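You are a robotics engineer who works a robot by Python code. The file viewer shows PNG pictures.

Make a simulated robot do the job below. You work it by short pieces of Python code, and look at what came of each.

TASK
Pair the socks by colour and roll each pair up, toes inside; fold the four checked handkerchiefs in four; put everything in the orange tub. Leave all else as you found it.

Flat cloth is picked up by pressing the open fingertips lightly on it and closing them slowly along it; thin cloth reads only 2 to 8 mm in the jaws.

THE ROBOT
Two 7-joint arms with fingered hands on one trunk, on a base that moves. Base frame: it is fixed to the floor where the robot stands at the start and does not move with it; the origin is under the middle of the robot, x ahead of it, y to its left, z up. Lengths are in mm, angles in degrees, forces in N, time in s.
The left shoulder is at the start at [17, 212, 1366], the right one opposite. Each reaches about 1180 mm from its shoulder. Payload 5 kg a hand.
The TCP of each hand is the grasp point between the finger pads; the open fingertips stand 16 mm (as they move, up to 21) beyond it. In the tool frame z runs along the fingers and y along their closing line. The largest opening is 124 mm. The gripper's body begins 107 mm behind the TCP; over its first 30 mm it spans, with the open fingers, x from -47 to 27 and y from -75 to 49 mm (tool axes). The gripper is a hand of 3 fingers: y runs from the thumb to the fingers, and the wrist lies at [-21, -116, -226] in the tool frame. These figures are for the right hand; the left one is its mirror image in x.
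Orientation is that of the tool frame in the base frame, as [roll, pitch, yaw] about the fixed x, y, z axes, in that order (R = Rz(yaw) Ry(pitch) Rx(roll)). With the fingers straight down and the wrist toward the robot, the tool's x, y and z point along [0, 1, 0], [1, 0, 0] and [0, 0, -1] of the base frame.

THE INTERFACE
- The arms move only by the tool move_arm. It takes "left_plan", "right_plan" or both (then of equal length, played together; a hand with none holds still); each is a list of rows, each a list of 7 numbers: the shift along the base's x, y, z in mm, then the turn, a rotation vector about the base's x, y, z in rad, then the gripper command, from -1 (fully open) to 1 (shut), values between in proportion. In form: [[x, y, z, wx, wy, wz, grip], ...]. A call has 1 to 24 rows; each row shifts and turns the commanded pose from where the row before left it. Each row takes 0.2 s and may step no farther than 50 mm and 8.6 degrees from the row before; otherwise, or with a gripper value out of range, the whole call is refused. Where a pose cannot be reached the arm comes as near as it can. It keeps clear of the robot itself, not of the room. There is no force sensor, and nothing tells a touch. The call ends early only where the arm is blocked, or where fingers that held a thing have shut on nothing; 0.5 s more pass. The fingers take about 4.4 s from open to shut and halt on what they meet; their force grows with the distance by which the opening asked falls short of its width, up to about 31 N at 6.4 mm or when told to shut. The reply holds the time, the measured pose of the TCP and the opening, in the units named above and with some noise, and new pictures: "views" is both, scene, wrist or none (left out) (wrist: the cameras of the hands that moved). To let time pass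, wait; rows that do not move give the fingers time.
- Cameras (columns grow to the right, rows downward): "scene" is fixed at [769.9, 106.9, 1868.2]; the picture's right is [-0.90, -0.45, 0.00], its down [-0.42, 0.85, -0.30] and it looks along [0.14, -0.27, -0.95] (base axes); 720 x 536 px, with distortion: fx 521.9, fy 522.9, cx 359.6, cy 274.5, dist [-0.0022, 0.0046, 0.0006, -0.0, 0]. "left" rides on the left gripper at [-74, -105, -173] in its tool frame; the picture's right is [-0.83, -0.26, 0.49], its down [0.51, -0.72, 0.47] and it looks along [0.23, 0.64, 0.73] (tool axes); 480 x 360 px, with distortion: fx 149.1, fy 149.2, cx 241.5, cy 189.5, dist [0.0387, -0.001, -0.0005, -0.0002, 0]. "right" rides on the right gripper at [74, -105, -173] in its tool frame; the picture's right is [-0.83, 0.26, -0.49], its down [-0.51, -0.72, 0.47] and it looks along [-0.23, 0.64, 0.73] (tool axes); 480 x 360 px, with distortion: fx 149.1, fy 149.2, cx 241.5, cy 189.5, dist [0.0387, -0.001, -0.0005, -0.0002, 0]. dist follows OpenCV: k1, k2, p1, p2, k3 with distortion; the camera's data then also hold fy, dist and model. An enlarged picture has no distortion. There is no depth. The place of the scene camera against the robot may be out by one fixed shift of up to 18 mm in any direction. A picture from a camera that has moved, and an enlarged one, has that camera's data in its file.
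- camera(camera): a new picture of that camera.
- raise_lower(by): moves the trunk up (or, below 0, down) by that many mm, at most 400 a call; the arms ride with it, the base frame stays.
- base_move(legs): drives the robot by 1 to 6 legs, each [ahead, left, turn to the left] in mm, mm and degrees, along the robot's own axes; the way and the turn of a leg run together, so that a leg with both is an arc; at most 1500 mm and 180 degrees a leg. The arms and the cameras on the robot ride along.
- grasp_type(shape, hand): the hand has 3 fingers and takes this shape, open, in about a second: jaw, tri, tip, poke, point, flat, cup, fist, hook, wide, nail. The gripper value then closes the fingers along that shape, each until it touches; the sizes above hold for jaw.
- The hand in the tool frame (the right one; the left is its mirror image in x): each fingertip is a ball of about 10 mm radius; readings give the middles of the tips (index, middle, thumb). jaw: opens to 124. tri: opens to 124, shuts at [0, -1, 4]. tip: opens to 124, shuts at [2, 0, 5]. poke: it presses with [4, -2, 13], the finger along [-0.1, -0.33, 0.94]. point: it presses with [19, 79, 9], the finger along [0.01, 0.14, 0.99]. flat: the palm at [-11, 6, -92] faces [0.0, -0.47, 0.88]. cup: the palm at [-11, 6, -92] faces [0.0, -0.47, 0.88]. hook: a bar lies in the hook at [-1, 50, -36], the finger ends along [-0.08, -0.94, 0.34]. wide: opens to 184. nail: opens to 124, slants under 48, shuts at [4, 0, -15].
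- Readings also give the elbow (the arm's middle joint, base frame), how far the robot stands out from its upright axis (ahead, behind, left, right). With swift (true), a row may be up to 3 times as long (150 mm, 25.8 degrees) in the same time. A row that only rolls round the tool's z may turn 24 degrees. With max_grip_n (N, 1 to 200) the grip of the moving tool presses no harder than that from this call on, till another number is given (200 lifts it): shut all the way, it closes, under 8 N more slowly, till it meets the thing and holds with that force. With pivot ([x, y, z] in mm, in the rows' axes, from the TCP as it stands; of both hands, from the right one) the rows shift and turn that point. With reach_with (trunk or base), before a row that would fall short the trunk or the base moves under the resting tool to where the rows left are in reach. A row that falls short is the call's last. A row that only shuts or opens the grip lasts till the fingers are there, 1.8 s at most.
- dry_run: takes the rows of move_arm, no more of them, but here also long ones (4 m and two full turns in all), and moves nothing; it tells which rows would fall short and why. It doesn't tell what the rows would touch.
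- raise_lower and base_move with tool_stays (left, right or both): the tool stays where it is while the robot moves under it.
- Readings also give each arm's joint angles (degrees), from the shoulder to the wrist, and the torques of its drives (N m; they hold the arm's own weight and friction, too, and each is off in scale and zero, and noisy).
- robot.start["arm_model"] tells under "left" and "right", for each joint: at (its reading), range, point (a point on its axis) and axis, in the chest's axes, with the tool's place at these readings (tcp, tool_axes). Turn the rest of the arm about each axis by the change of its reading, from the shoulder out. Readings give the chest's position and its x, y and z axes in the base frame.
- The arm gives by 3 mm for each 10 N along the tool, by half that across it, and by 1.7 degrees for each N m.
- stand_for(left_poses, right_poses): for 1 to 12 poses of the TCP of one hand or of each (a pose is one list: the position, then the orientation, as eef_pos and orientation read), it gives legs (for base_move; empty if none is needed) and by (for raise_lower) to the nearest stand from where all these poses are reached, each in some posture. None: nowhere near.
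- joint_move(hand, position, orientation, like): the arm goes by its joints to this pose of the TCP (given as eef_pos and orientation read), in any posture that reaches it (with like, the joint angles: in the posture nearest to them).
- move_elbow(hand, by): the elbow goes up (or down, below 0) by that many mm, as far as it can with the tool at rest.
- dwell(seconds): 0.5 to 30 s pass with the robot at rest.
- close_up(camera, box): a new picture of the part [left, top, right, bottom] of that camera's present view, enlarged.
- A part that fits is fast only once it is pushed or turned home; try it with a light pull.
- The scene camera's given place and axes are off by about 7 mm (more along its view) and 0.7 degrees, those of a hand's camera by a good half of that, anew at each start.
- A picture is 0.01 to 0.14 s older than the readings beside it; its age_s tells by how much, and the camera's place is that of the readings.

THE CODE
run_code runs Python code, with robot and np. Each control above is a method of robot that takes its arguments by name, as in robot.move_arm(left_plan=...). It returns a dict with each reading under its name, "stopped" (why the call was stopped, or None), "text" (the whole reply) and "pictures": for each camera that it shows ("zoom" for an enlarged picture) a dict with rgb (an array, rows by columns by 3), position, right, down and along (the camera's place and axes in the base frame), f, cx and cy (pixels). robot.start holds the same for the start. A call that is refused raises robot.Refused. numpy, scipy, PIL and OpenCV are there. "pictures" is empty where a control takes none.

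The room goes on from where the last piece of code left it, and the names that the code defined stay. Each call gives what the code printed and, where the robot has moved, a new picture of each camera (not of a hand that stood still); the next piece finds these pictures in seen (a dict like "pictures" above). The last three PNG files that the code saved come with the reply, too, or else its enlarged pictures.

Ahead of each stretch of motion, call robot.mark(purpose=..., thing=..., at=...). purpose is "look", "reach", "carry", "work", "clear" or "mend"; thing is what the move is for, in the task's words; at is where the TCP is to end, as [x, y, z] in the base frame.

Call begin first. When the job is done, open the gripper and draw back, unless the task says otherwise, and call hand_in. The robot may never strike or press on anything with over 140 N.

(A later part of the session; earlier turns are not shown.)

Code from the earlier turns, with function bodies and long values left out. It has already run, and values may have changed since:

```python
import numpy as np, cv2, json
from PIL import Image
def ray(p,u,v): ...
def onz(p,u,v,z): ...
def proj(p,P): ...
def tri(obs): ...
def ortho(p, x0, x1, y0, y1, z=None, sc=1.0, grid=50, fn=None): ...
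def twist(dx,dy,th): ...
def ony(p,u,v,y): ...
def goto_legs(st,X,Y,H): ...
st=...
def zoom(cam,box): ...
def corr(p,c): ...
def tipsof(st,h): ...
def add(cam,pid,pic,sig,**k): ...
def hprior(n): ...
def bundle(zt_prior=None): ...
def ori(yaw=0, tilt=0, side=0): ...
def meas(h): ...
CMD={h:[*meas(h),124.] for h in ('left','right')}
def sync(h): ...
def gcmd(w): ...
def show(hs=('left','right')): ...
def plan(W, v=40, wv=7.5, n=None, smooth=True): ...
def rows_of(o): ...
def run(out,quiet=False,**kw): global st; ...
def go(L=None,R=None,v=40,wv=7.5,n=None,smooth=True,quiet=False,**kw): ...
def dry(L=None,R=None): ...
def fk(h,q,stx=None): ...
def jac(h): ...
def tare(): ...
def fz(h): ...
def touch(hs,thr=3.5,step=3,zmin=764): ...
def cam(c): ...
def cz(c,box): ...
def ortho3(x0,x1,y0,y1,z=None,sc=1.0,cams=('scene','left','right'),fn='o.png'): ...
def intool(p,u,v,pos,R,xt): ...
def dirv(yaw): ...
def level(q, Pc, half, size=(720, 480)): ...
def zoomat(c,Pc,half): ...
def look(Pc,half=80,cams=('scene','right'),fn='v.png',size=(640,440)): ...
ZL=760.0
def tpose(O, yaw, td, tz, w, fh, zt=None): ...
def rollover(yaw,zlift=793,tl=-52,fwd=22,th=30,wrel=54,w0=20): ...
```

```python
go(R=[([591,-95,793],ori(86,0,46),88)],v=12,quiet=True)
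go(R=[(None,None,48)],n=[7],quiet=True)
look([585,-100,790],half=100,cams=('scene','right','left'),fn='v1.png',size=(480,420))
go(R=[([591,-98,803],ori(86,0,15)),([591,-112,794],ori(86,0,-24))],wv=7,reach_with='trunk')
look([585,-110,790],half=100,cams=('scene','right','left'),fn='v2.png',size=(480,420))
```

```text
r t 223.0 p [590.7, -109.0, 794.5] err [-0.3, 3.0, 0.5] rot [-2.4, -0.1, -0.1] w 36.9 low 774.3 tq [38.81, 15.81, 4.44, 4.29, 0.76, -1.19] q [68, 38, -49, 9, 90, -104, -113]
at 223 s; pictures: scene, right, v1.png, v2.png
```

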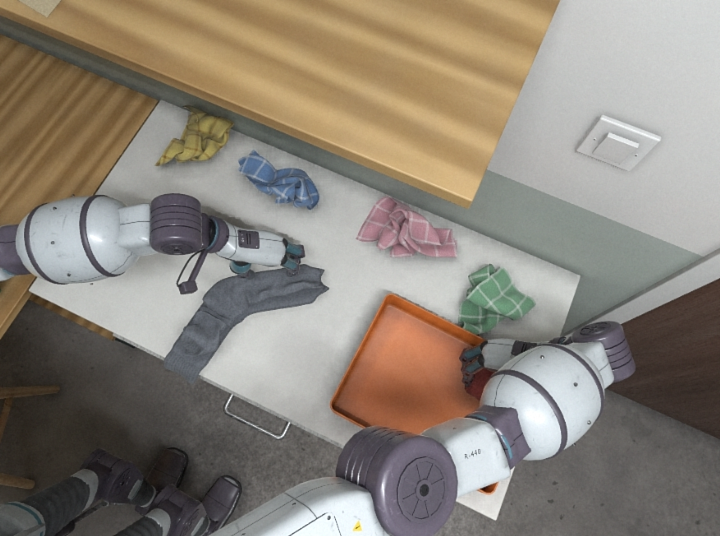

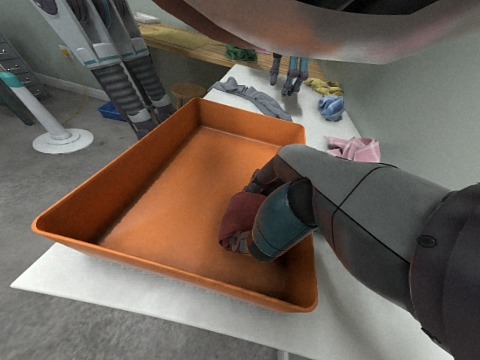

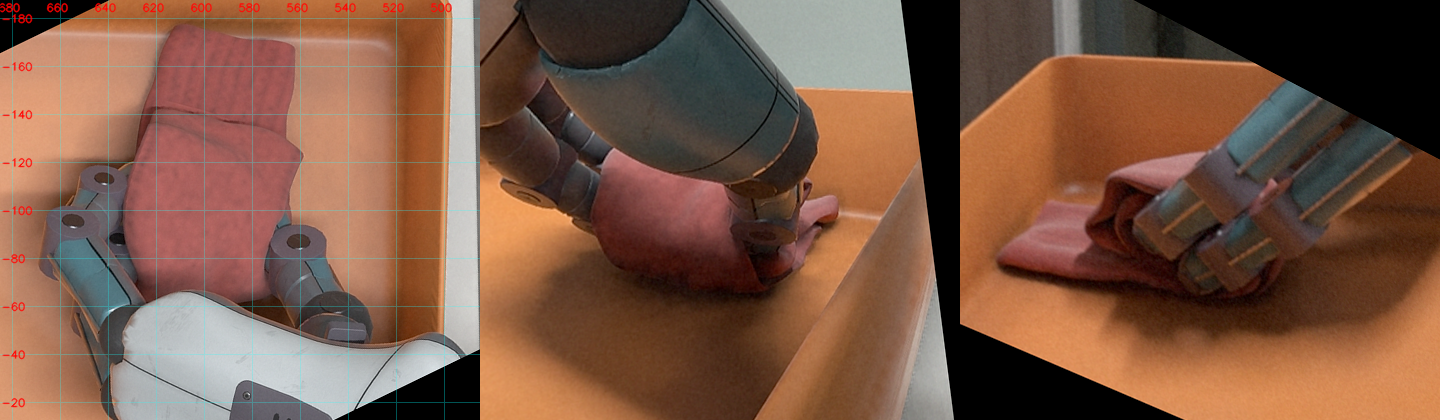

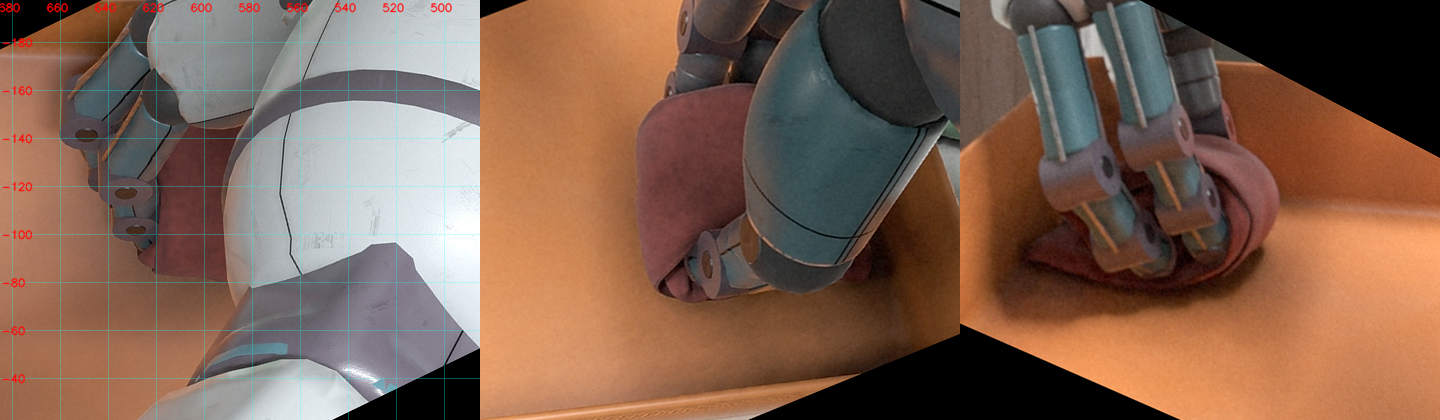

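```python
robot.mark(purpose='clear',thing='red socks',at=[600,-80,860])
CMD['right'][2]=40
go(R=[([594,-109,795],ori(86,0,-22),88)],n=[9],quiet=True)
go(R=[([598,-100,835],ori(84,0,-5)),([640,-50,880],ori(60,8,10))],v=18)
look([585,-110,790],half=100,cams=('scene','right','left'),fn='v2.png',size=(480,420))
```

```text
r t 227.8 p [639.9, -49.0, 879.6] err [-0.1, 1.0, -0.4] rot [-1.6, 1.1, -0.3] w 84.2 low 859.8 tq [15.38, 38.19, 17.75, 1.28, 1.15, 0.16] q [11, 85, -30, 95, 136, -34, -94]
at 228 s; pictures: scene, right, v2.png
```

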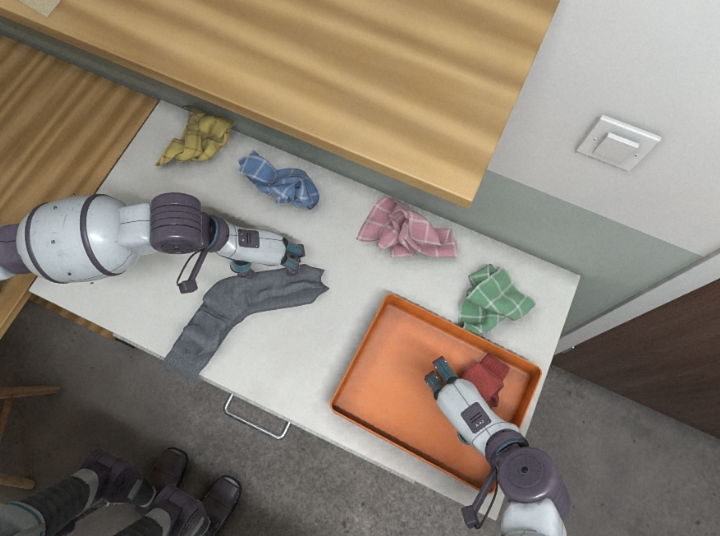

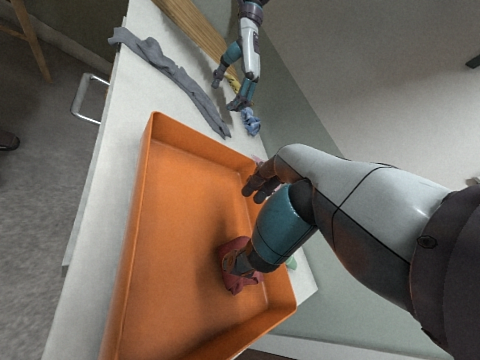

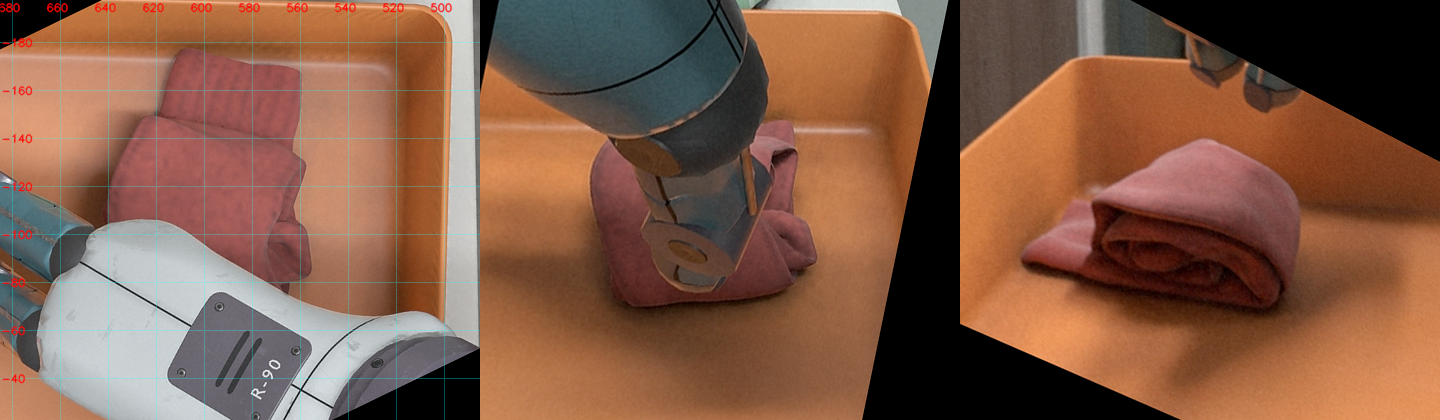

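```python
robot.mark(purpose='clear',thing='red socks',at=[940,20,830])
go(R=[([800,0,895],ori(35,22,0),70),([945,20,835],ori(20,35),60)],v=30)
ortho3(930,1250,-260,170,z=768,sc=1.35)
q=cz('scene',[150,230,350,390])
Pc=[1080,-90,770]; q=zoomat('right',Pc,230); Image.fromarray(level(q,Pc,200,(1000,500))['rgb']).save('v1.png')
Image.fromarray(cz('scene',[150,240,350,390])['rgb']).save('v2.png')
```

```text
!!  None {'right hand out of reach, approached as far as the arm can': 'row 5 (row 5: joint 3, 5 at its end (1 is at the shoulder); short by 9.0 mm and 2.0 degrees)'}
r t 236.0 p [765.0, -5.1, 896.6] err [-180.0, -25.1, 61.6] rot [11.7, 12.1, 18.5] w 72.4 low 868.8 tq [11.92, -6.47, 15.31, 3.58, 0.56, -0.42] q [116, 93, -144, 115, 164, -6, -104]
r t 236.0 p [765.0, -5.1, 896.6] err [-180.0, -25.1, 61.6] rot [11.7, 12.1, 18.5] w 72.4 low 868.8 tq [11.92, -6.47, 15.31, 3.58, 0.56, -0.42] q [116, 93, -144, 115, 164, -6, -104]
at 236 s; pictures: scene, right, o.png, v1.png, v2.png
```

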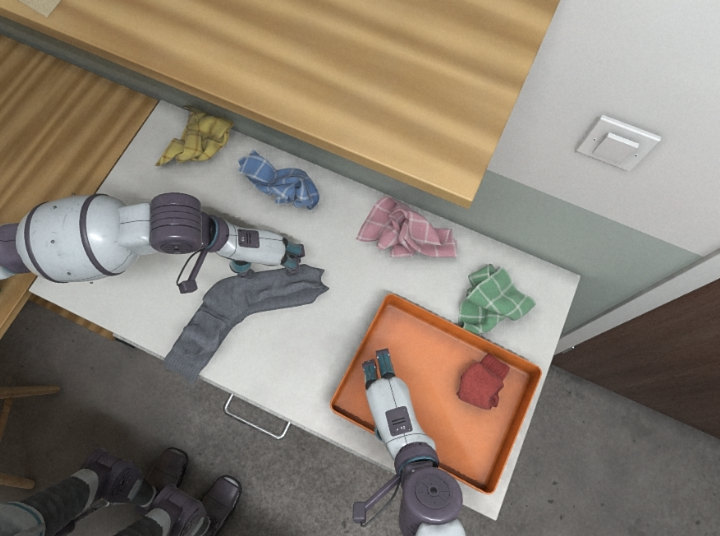

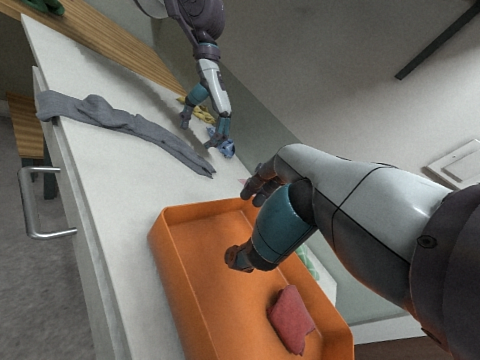

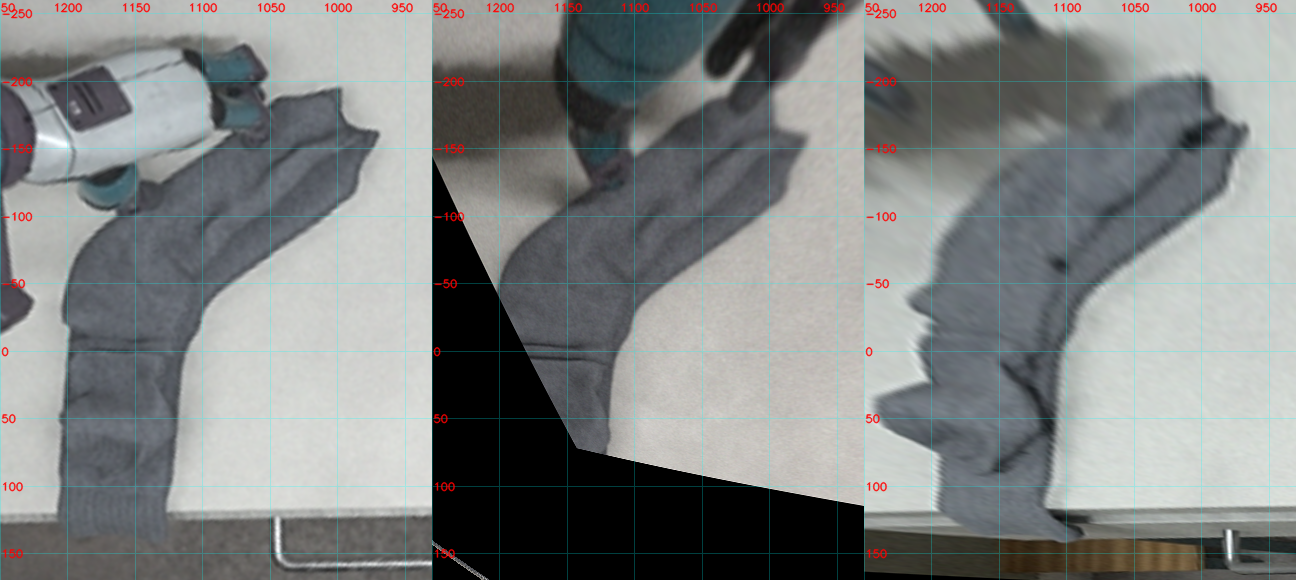

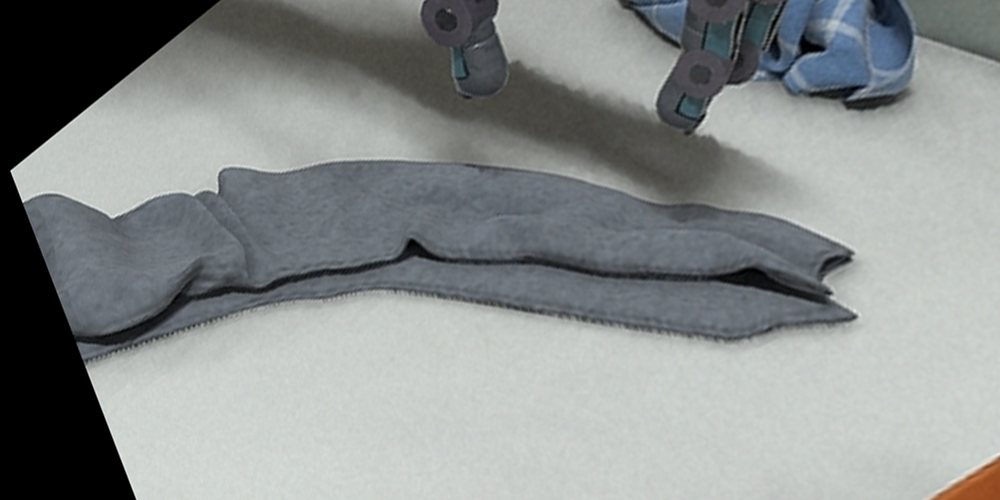

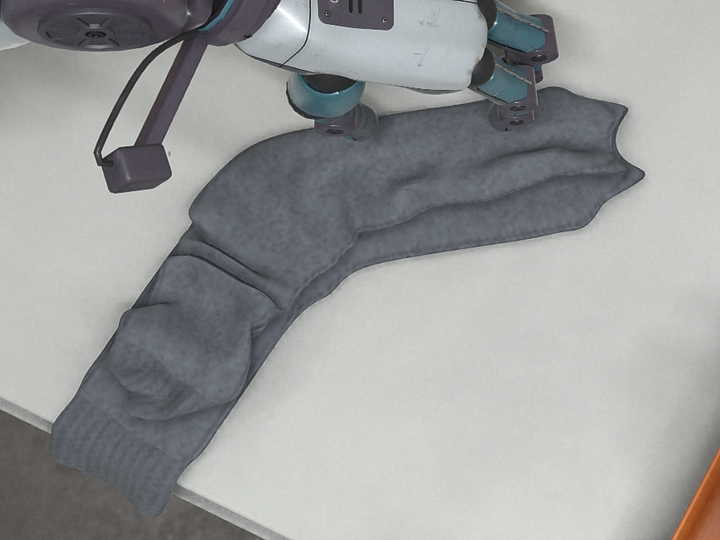

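```python
sync('right'); CMD['right'][2]=70
def quat_e(R): return [float(a) for a in R.as_euler('xyz',degrees=True)]
def jmove(h,p,R,like):
    global st
    st=robot.joint_move(hand=h,position=[float(a) for a in p],orientation=quat_e(R),like=like)
    CMD[h][0],CMD[h][1]=np.array(p,float),R; print(st['stopped']); show([h])
robot.mark(purpose='mend',thing='right arm posture',at=[950,20,950])
go(R=[(CMD['right'][0]+[0,0,55],)],v=30); sync('right')
jmove('right',[950,20,950],ori(20,22),[5,35,-25,120,10,-40,30])
```

```text
r t 237.6 p [765.9, -4.9, 952.2] err [0.9, 0.2, 0.6] rot [0.1, -0.1, 0.0] w 69.3 low 924.4 tq [10.51, 5.24, 16.26, 3.8, 0.58, 0.88] q [96, 97, -118, 119, 128, -10, -65]
None
r t 244.4 p [950.8, 20.1, 950.5] err [0.8, 0.1, 0.5] rot [0.1, -0.3, 0.1] w 69.3 low 920.5 tq [7.19, 21.68, 11.99, 11.77, -0.31, 1.49] q [-13, 57, -6, 139, 17, -41, 35]
at 244 s; pictures: scene, right
```

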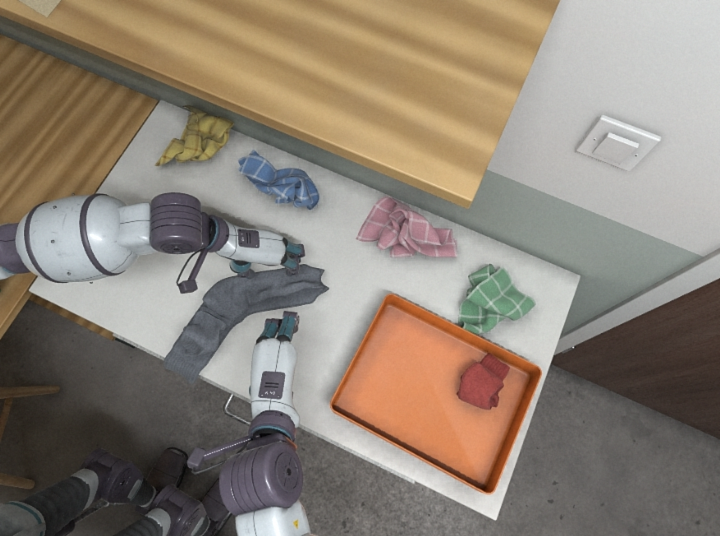

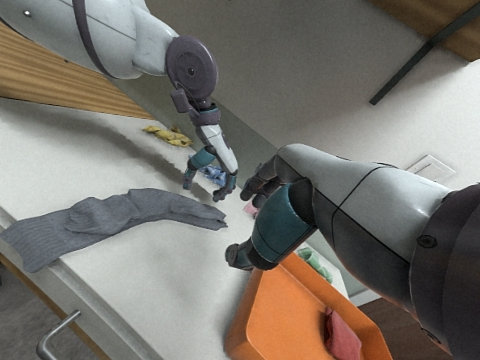

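```python
robot.mark(purpose='work',thing='grey socks',at=[1065,-129,820])
yaw=-56; d=dirv(yaw); O=np.array([1076,-122,0.])
go(L=[tpose(O,yaw,0,35,56,35)],R=[([940,35,840],ori(20,25),60)],v=25,quiet=True); tare()
go(L=[tpose(O,yaw,0,11,56,10)],v=8); print(fz('left'),st['left_fingertips'])
P1=CMD['left'][0]*[1,1,0]-27*d
go(L=[(P1+[0,0,773],None,0),(None,None,0)],n=[11,1],max_grip_n=10); print(fz('left'),st['left_fingertips'])
look(P1+[0,0,780],half=90,fn='v1.png')
go(L=[(P1+[0,0,824],ori(yaw,-45))],wv=7); print(st['left_fingertips'])
look(P1+[0,0,795],half=90,fn='v2.png')
```

```text
l t 247.0 p [1045.3, -144.3, 776.0] err [1.6, -0.5, 1.6] rot [0.1, -0.0, -0.0] w 56.7 low 760.9 tq [31.53, -3.4, 12.15, 7.95, -0.39, 0.93] q [48, 16, -62, 87, 40, -56, 0]
5.2 [[-8.1, 38.4, 5.1], [14.8, 37.9, 5.4], [-0.3, -38.9, 4.4]]
l t 250.0 p [1067.0, -130.2, 774.4] err [0.9, -1.5, 1.4] rot [-0.0, 0.2, 0.0] w 15.8 low 759.9 tq [29.31, 0.42, 11.46, 8.32, -0.26, 0.25] q [46, 19, -61, 90, 40, -55, 0]
8.2 [[-7.6, 14.6, 4.7], [15.1, 16.3, 2.7], [-0.8, -11.3, 1.7]]
l t 252.2 p [1068.2, -129.3, 823.5] err [2.1, -0.6, -0.5] rot [0.2, -0.1, -0.1] w 9.4 low 802.2 tq [42.65, -9.3, 12.85, 9.23, -0.2, -0.06] q [64, -1, -69, 63, 49, -98, 1]
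[[-9.5, 12.5, 3.5], [15.8, 11.6, 3.6], [0.6, -10.9, 1.8]]
at 253 s; pictures: scene, right, left, v1.png, v2.png
```

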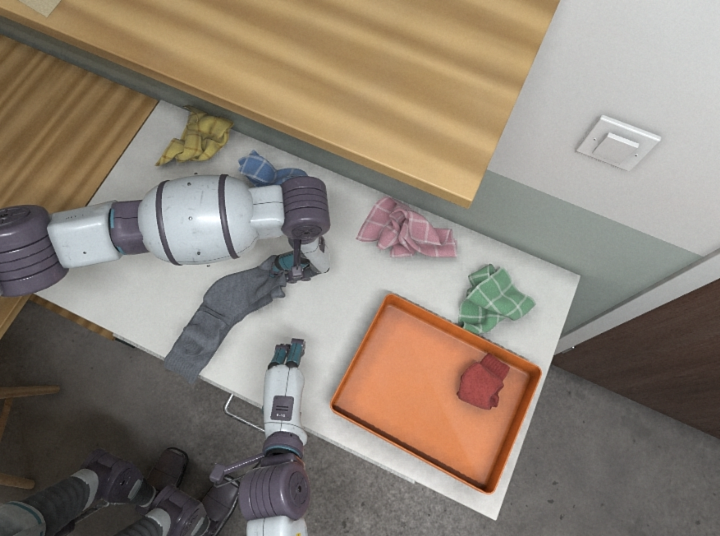

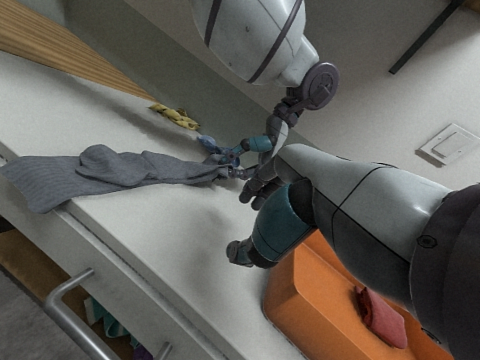

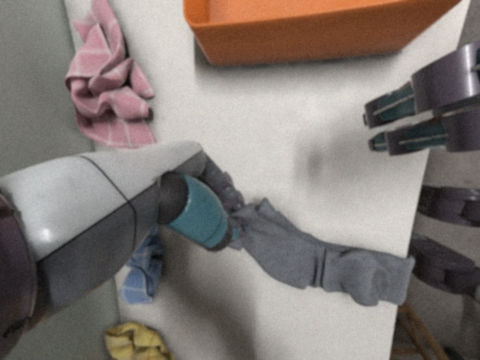

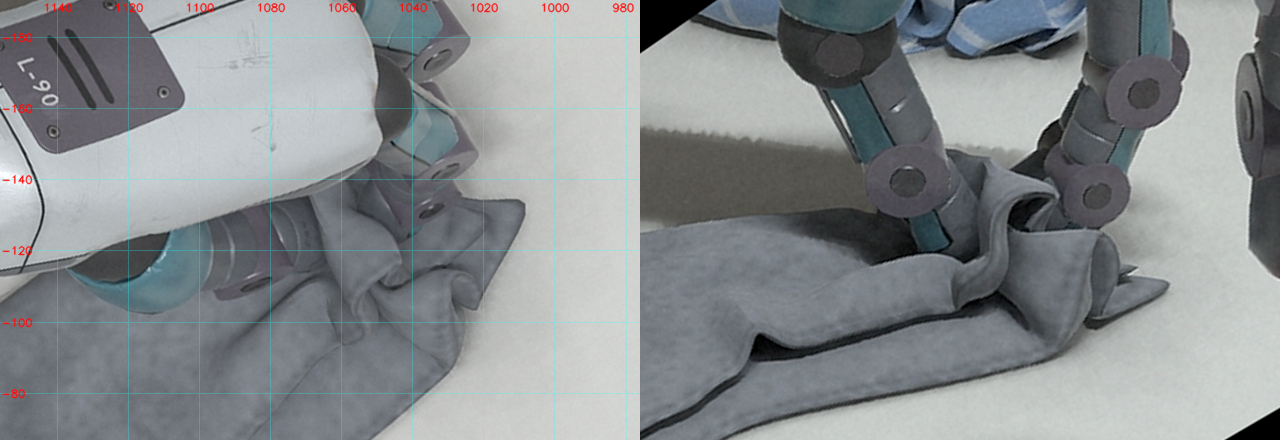

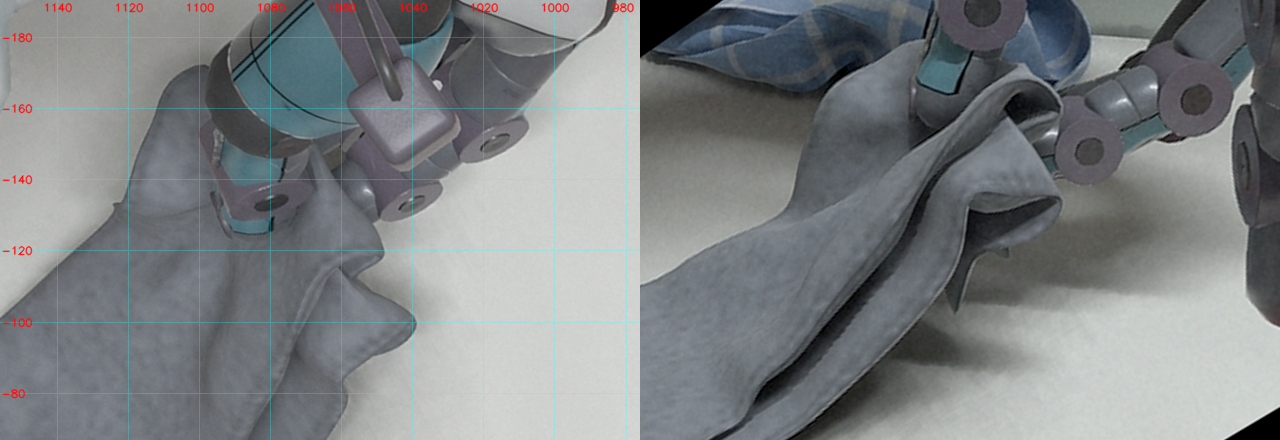

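```python
P=CMD['left'][0]*[1,1,0]
go(L=[(P+4*d+[0,0,814],ori(yaw,-55)),(P+22*d+[0,0,801],),(P+40*d+[0,0,788],ori(yaw,-48))],wv=6,v=7)
look(P+25*d+[0,0,780],half=80,fn='v1.png')
```

```text
l t 255.0 p [1035.7, -152.1, 787.0] err [2.8, -1.0, -1.0] rot [0.0, -0.0, 0.1] w 9.2 low 765.4 tq [42.82, -9.4, 12.3, 7.02, 0.02, -0.3] q [70, -9, -82, 43, 60, -88, -2]
at 255 s; pictures: scene, left, v1.png
```

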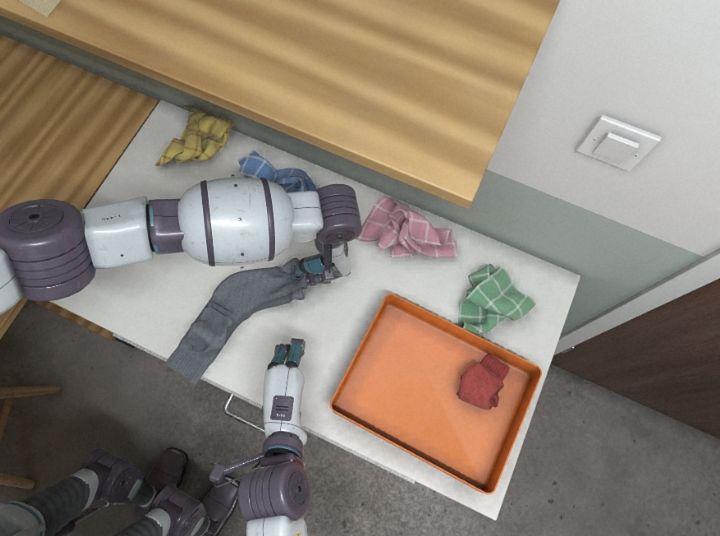

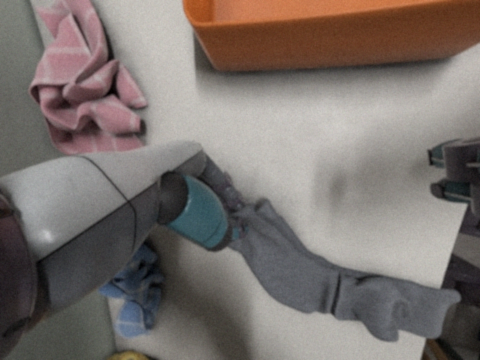

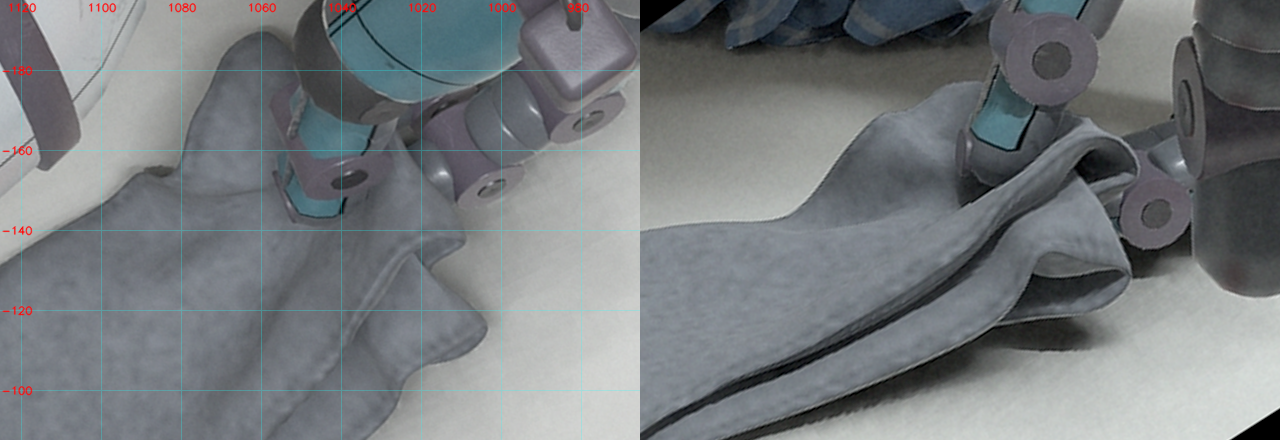

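```python
O=tipsof(st,'left')[2].copy(); print(O)
CMD['left'][2]=10
go(L=[tpose(O,yaw,-4,25,22,15),tpose(O,yaw,-5,16,42,16)],n=[3,4],quiet=True)
look([1050,-140,775],half=80,fn='v1.png')
go(L=[tpose(O,yaw,-12,42,62,46),tpose(O,yaw,-55,42,90,52)],n=[4,5])
look([1060,-135,775],half=100,fn='v2.png')
ortho3(970,1230,-230,30,z=772,sc=2.0,cams=('scene','left'))
```

```text
[1043.18352475 -147.75785772  793.89584351]
l t 259.5 p [1044.9, -148.1, 809.9] err [2.0, -0.1, -1.0] rot [0.1, -0.1, 0.0] w 86.2 low 789.9 tq [36.61, -0.93, 17.39, 8.61, -0.39, 1.28] q [59, 23, -76, 92, 43, -44, 13]
at 259 s; pictures: scene, left, v1.png, v2.png, o.png
```

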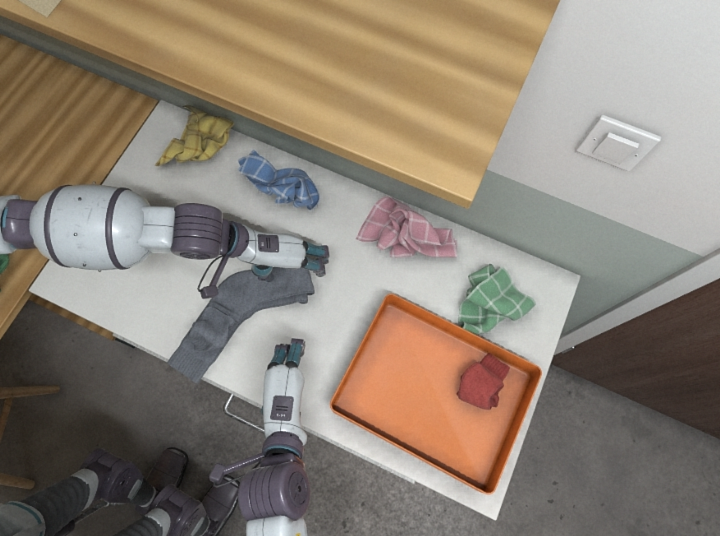

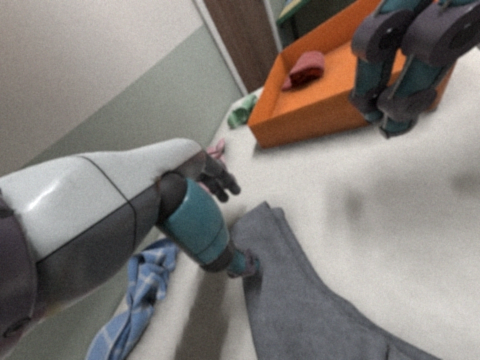

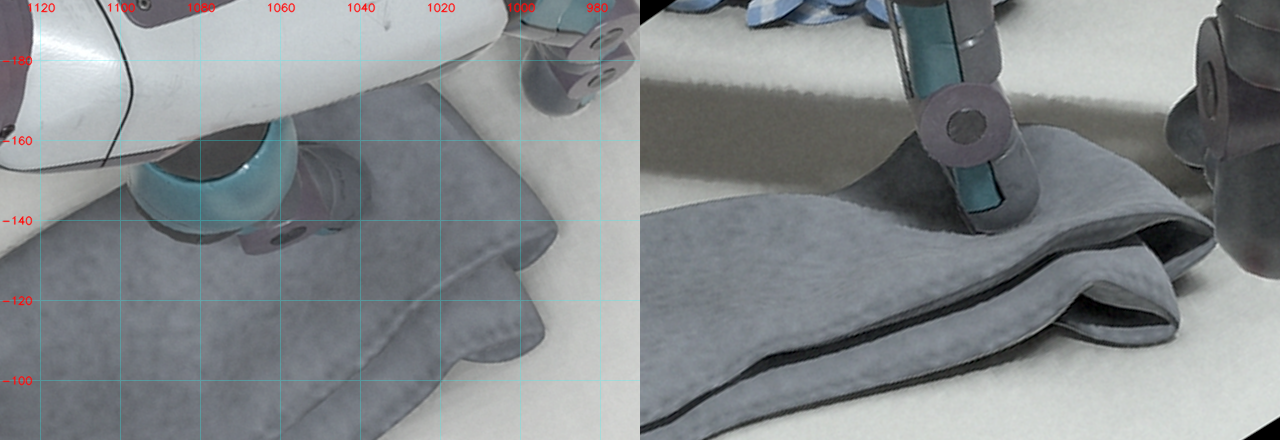

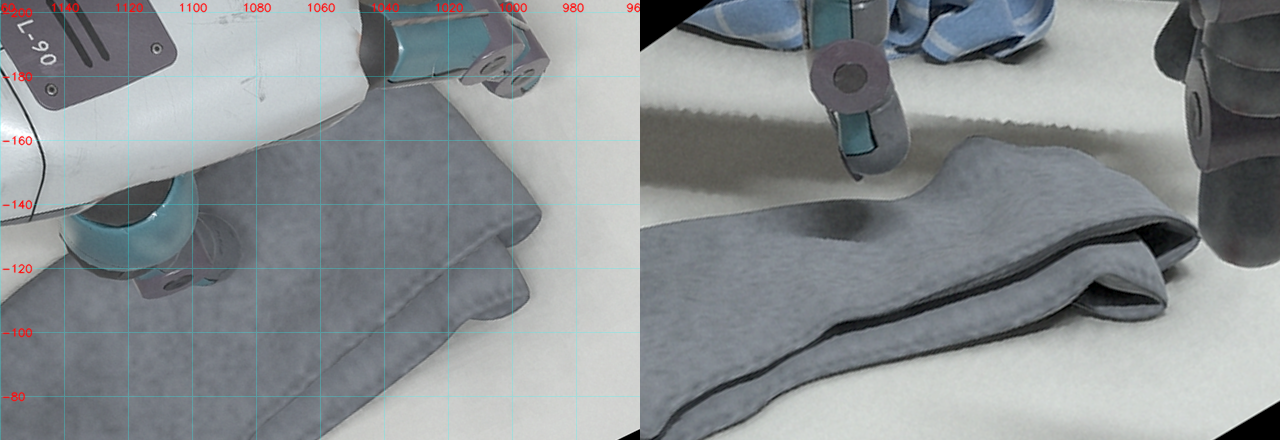

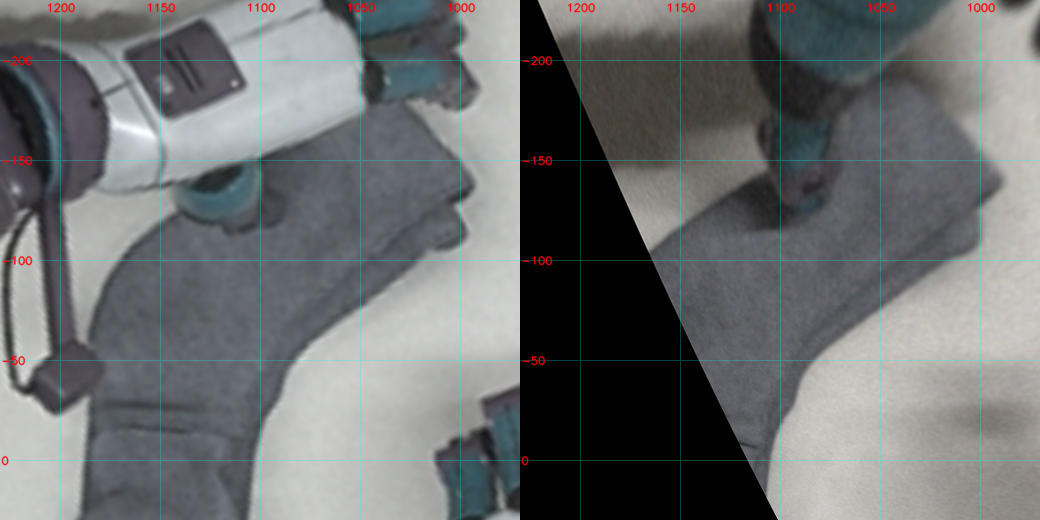

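```python
yaw=-55; d=dirv(yaw); O=np.array([1090,-102,0.])
go(L=[tpose(O,yaw,0,35,88,44),tpose(O,yaw,0,11.5,88,19)],n=[2,4],quiet=True)
go(L=[tpose(O,yaw,0,11.5,50,15),tpose(O,yaw,0,12.5,24,14)],n=[8,5]); print(st['left_fingertips'])
look([1065,-120,783],half=80,fn='v1.png')
```

```text
l t 264.1 p [1074.1, -116.1, 777.8] err [2.7, -1.1, 0.6] rot [-0.0, -0.3, 0.0] w 26.3 low 763.8 tq [33.09, 1.32, 15.45, 8.28, -0.36, 1.33] q [56, 26, -77, 95, 39, -45, 16]
[[-7.5, 19.9, 4.1], [15.1, 21.0, 4.9], [-0.1, -23.0, 2.4]]
at 264 s; pictures: scene, left, v1.png
```

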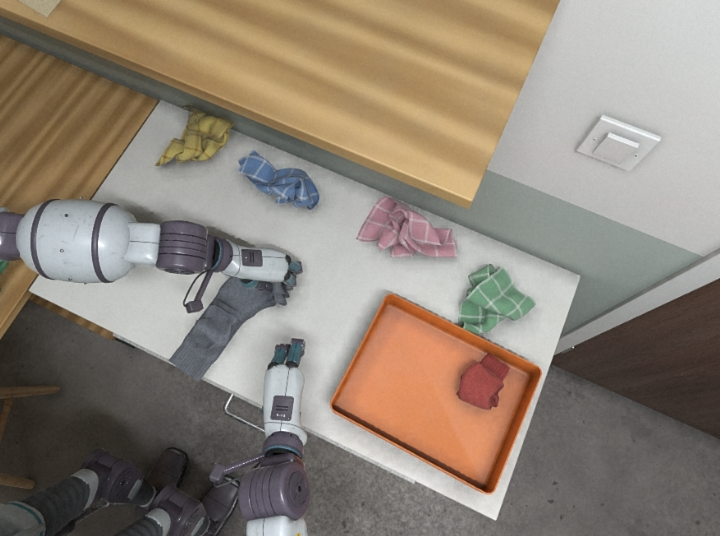

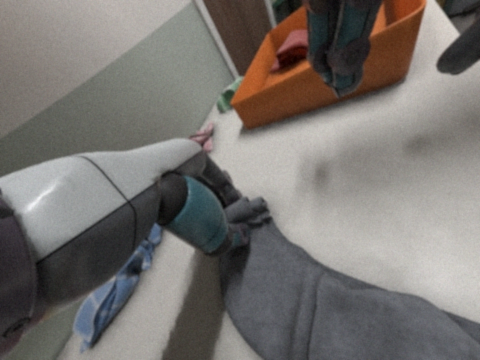

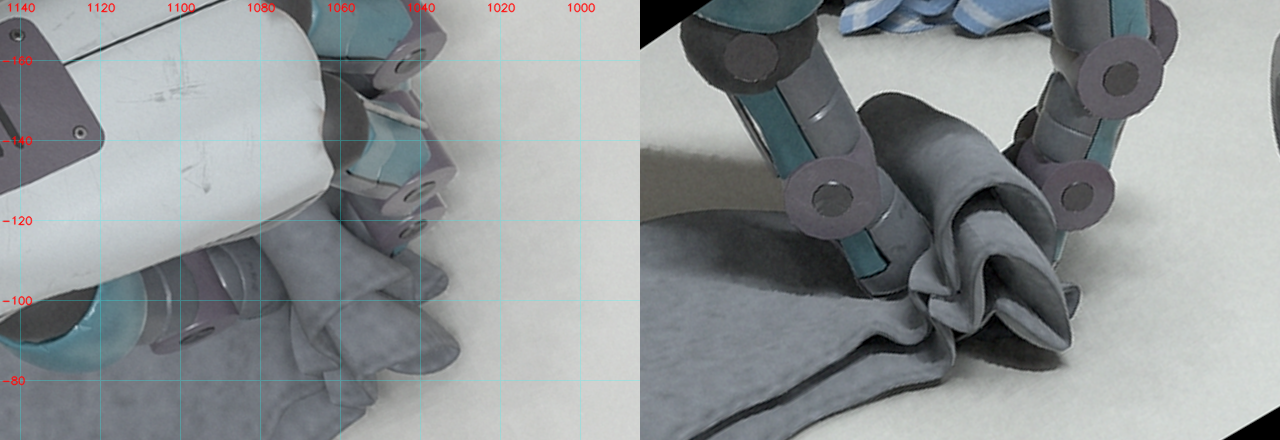

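```python
go(L=[tpose(O,yaw,0,13,18,14)],n=[2],quiet=True)
P=CMD['left'][0]*[1,1,0]
go(L=[(P+[0,0,795],ori(yaw,-26)),(P+4*d+[0,0,800],ori(yaw,-56)),(P+22*d+[0,0,790],ori(yaw,-50))],wv=7,v=8)
look([1060,-125,783],half=80,fn='v1.png')
O=tipsof(st,'left')[2].copy(); CMD['left'][2]=14
go(L=[tpose(O,yaw,2,32,26,16),tpose(O,yaw,6,22,48,16)],n=[3,4],quiet=True)
look([1060,-125,783],half=80,fn='v2.png')
```

```text
l t 268.4 p [1058.0, -126.6, 788.9] err [2.2, -0.7, -1.1] rot [-0.1, 0.0, -0.0] w 17.1 low 764.4 tq [41.43, -7.61, 12.31, 3.85, -0.32, -0.22] q [71, -4, -86, 52, 64, -90, 3]
at 271 s; pictures: scene, left, v1.png, v2.png
```

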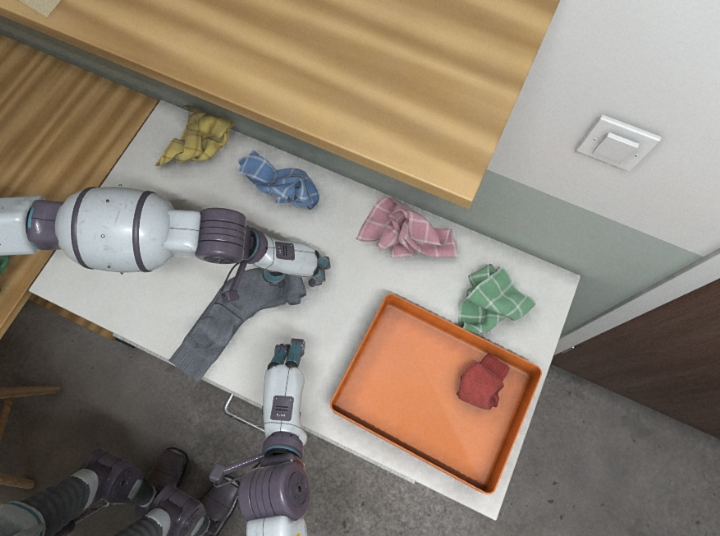

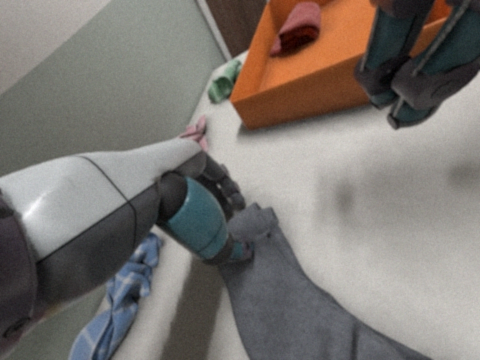

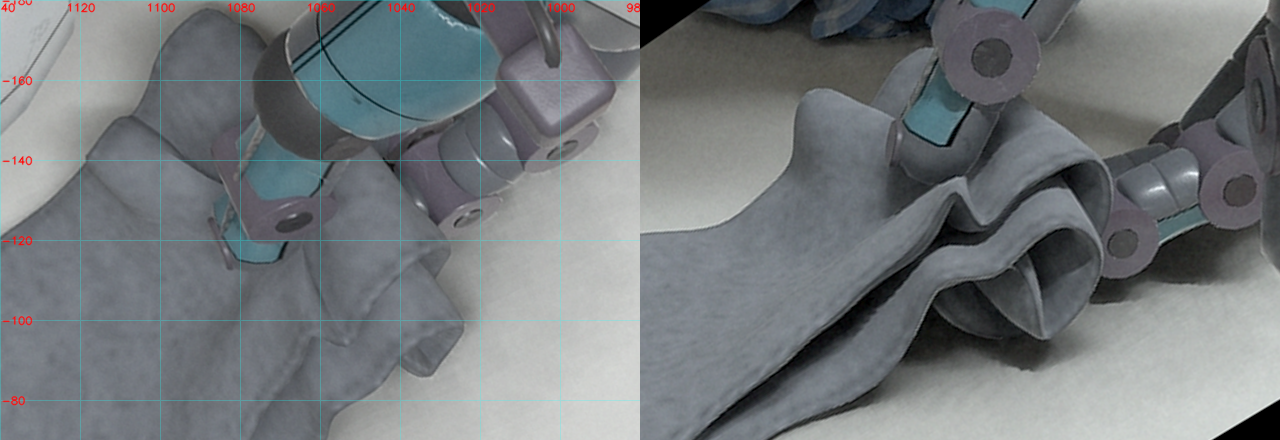

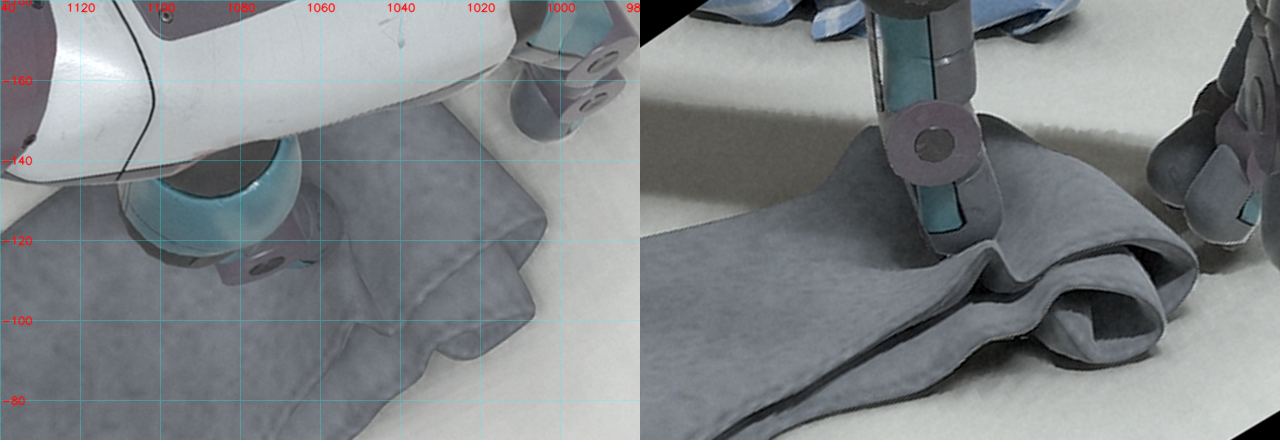

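```python
go(L=[tpose(O,yaw,-4,48,66,50),tpose(O,-48,-48,45,92,54)],n=[4,5])
look([1065,-115,778],half=100,fn='v2.png')
ortho3(980,1220,-210,140,z=772,sc=1.7,cams=('scene','left'))
```

```text
l t 273.3 p [1066.7, -124.4, 812.5] err [2.6, -0.4, -0.9] rot [-0.1, 0.2, 0.1] w 90.0 low 792.5 tq [35.65, 0.23, 17.08, 8.82, -0.69, 1.32] q [55, 25, -74, 98, 32, -50, 26]
at 273 s; pictures: scene, left, v2.png, o.png
```

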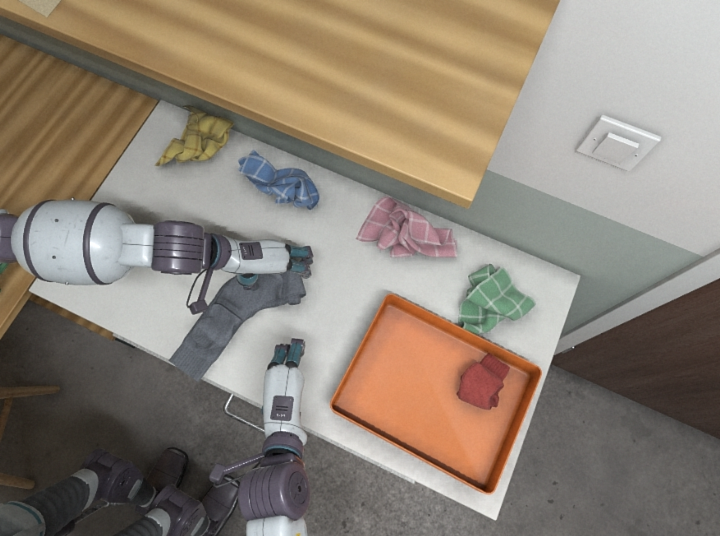

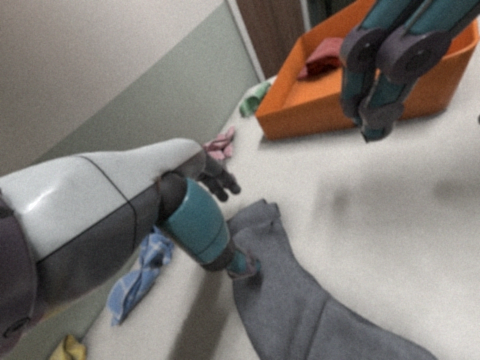

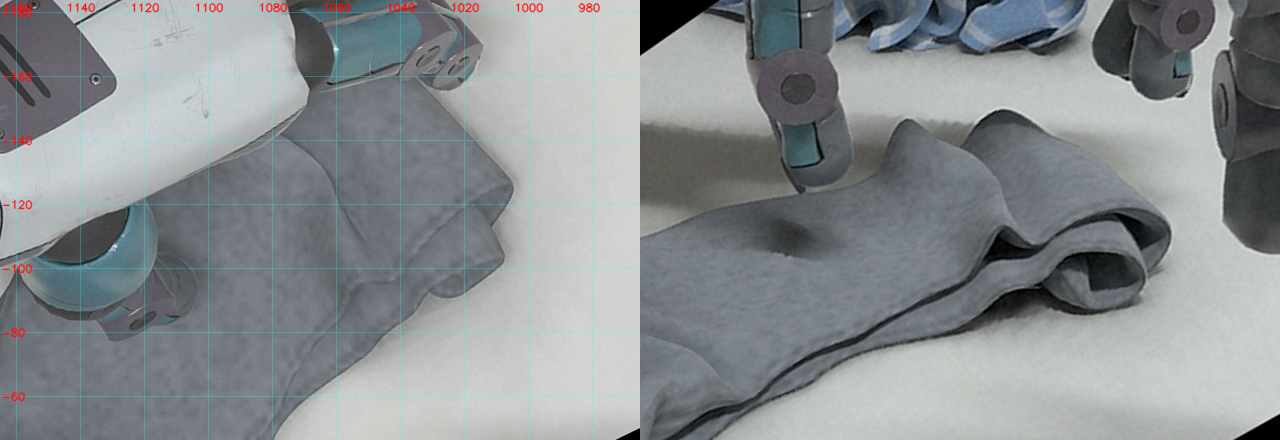

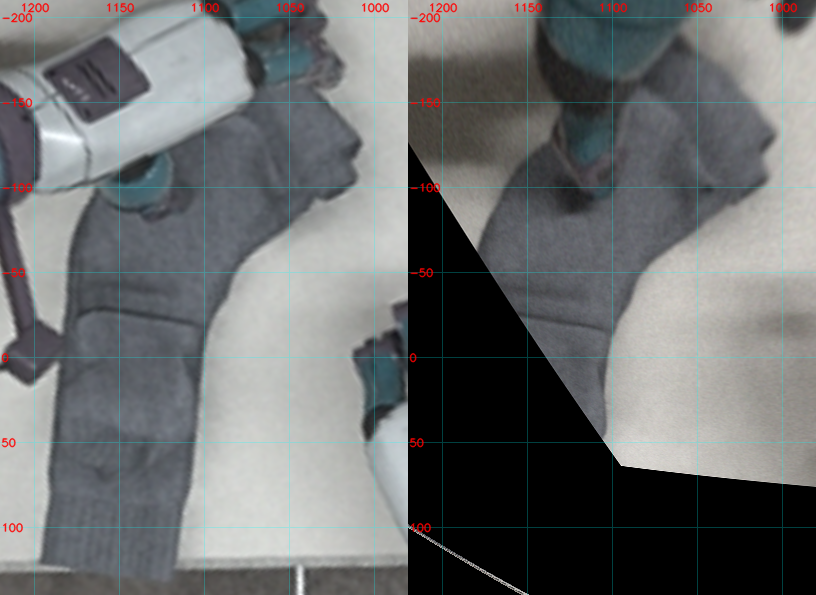

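```python
yaw=-47; d=dirv(yaw); O=np.array([1101,-83,0.])
go(L=[tpose(O,yaw,0,35,86,46),tpose(O,yaw,0,11.5,86,20)],n=[2,4],quiet=True)
go(L=[tpose(O,yaw,0,11.5,50,16),tpose(O,yaw,0,13,22,15)],n=[8,5]); print(st['left_fingertips'])
look([1080,-105,783],half=80,fn='v1.png')
```

```text
l t 278.0 p [1087.6, -98.6, 777.3] err [2.4, -0.8, -0.6] rot [-0.2, 0.2, -0.2] w 25.4 low 763.3 tq [31.38, 0.73, 14.81, 9.01, -0.36, 1.17] q [51, 28, -75, 100, 28, -48, 28]
[[-8.3, 19.1, 4.7], [15.9, 21.8, 4.7], [-1.3, -15.3, 2.6]]
at 278 s; pictures: scene, left, v1.png
```

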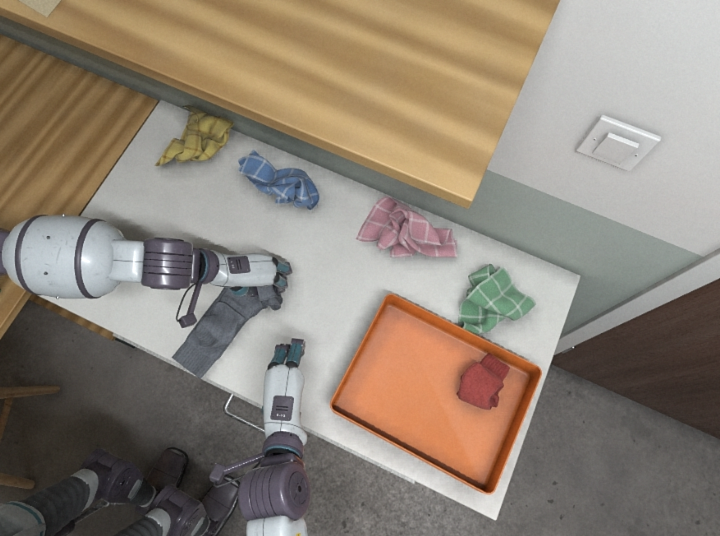

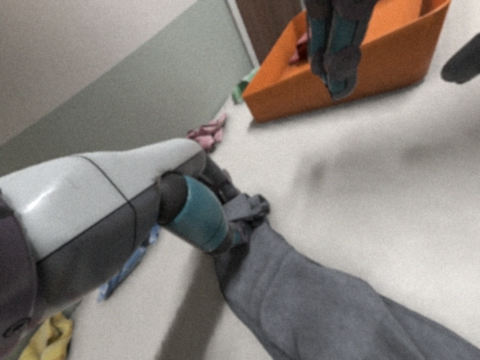

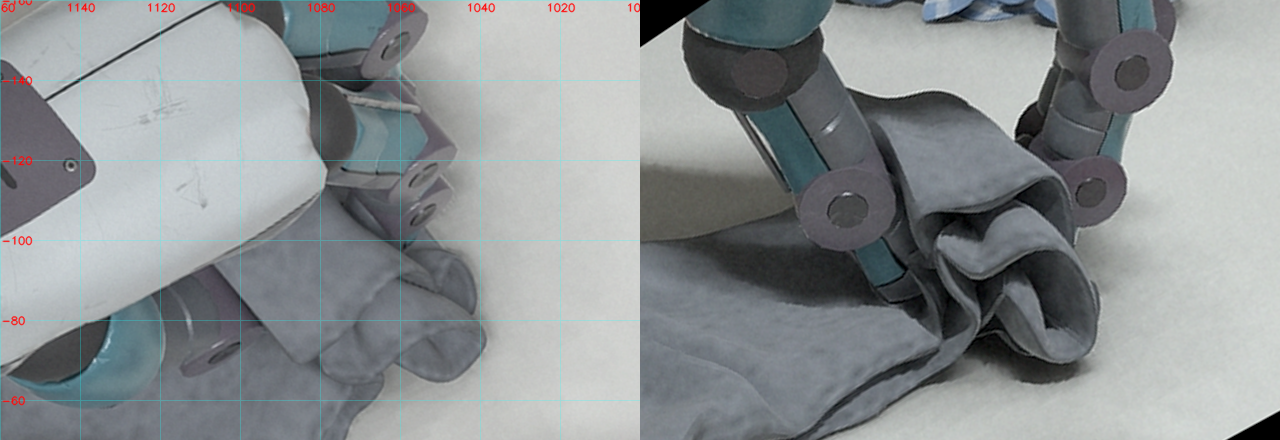

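```python
def rollover2(yaw,yaw2,zl=801,zd=791,drag=24,th=24,fwd=8,wrel=50,w0=16,Pc=None):
    global O
    P=CMD['left'][0]*[1,1,0]; d=dirv(yaw2)
    go(L=[(P+[0,0,zl-5],ori((yaw+yaw2)/2,-26)),(P+4*d+[0,0,zl],ori(yaw2,-56)),(P+drag*d+[0,0,zd],ori(yaw2,-50))],wv=7,v=8)
    Pc=P+15*d+[0,0,785]
    look(Pc,half=80,fn='v1.png')
    O=tipsof(st,'left')[2].copy(); CMD['left'][2]=w0; h0=O[2]-ZL
    go(L=[tpose(O,yaw2,fwd*.4,h0-5,w0+12,16),tpose(O,yaw2,fwd,th,wrel,16)],n=[3,4],quiet=True)
    go(L=[tpose(O,yaw2,0,54,68,54),tpose(O,yaw2+8,-45,50,96,60)],n=[4,5],quiet=True)
    look(Pc,half=100,fn='v2.png')
go(L=[tpose(O,yaw,0,13,18,15)],n=[1],quiet=True)
rollover2(-47,-40)
ortho3(1000,1230,-200,130,z=775,sc=1.8,cams=('scene','left'))
```

```text
l t 282.3 p [1073.9, -115.4, 790.5] err [2.7, -0.6, -0.5] rot [-0.1, -0.1, -0.1] w 14.0 low 764.6 tq [41.61, -6.92, 12.53, 7.2, -0.47, -0.35] q [68, 0, -79, 57, 60, -93, 16]
at 287 s; pictures: scene, left, v1.png, v2.png, o.png
```

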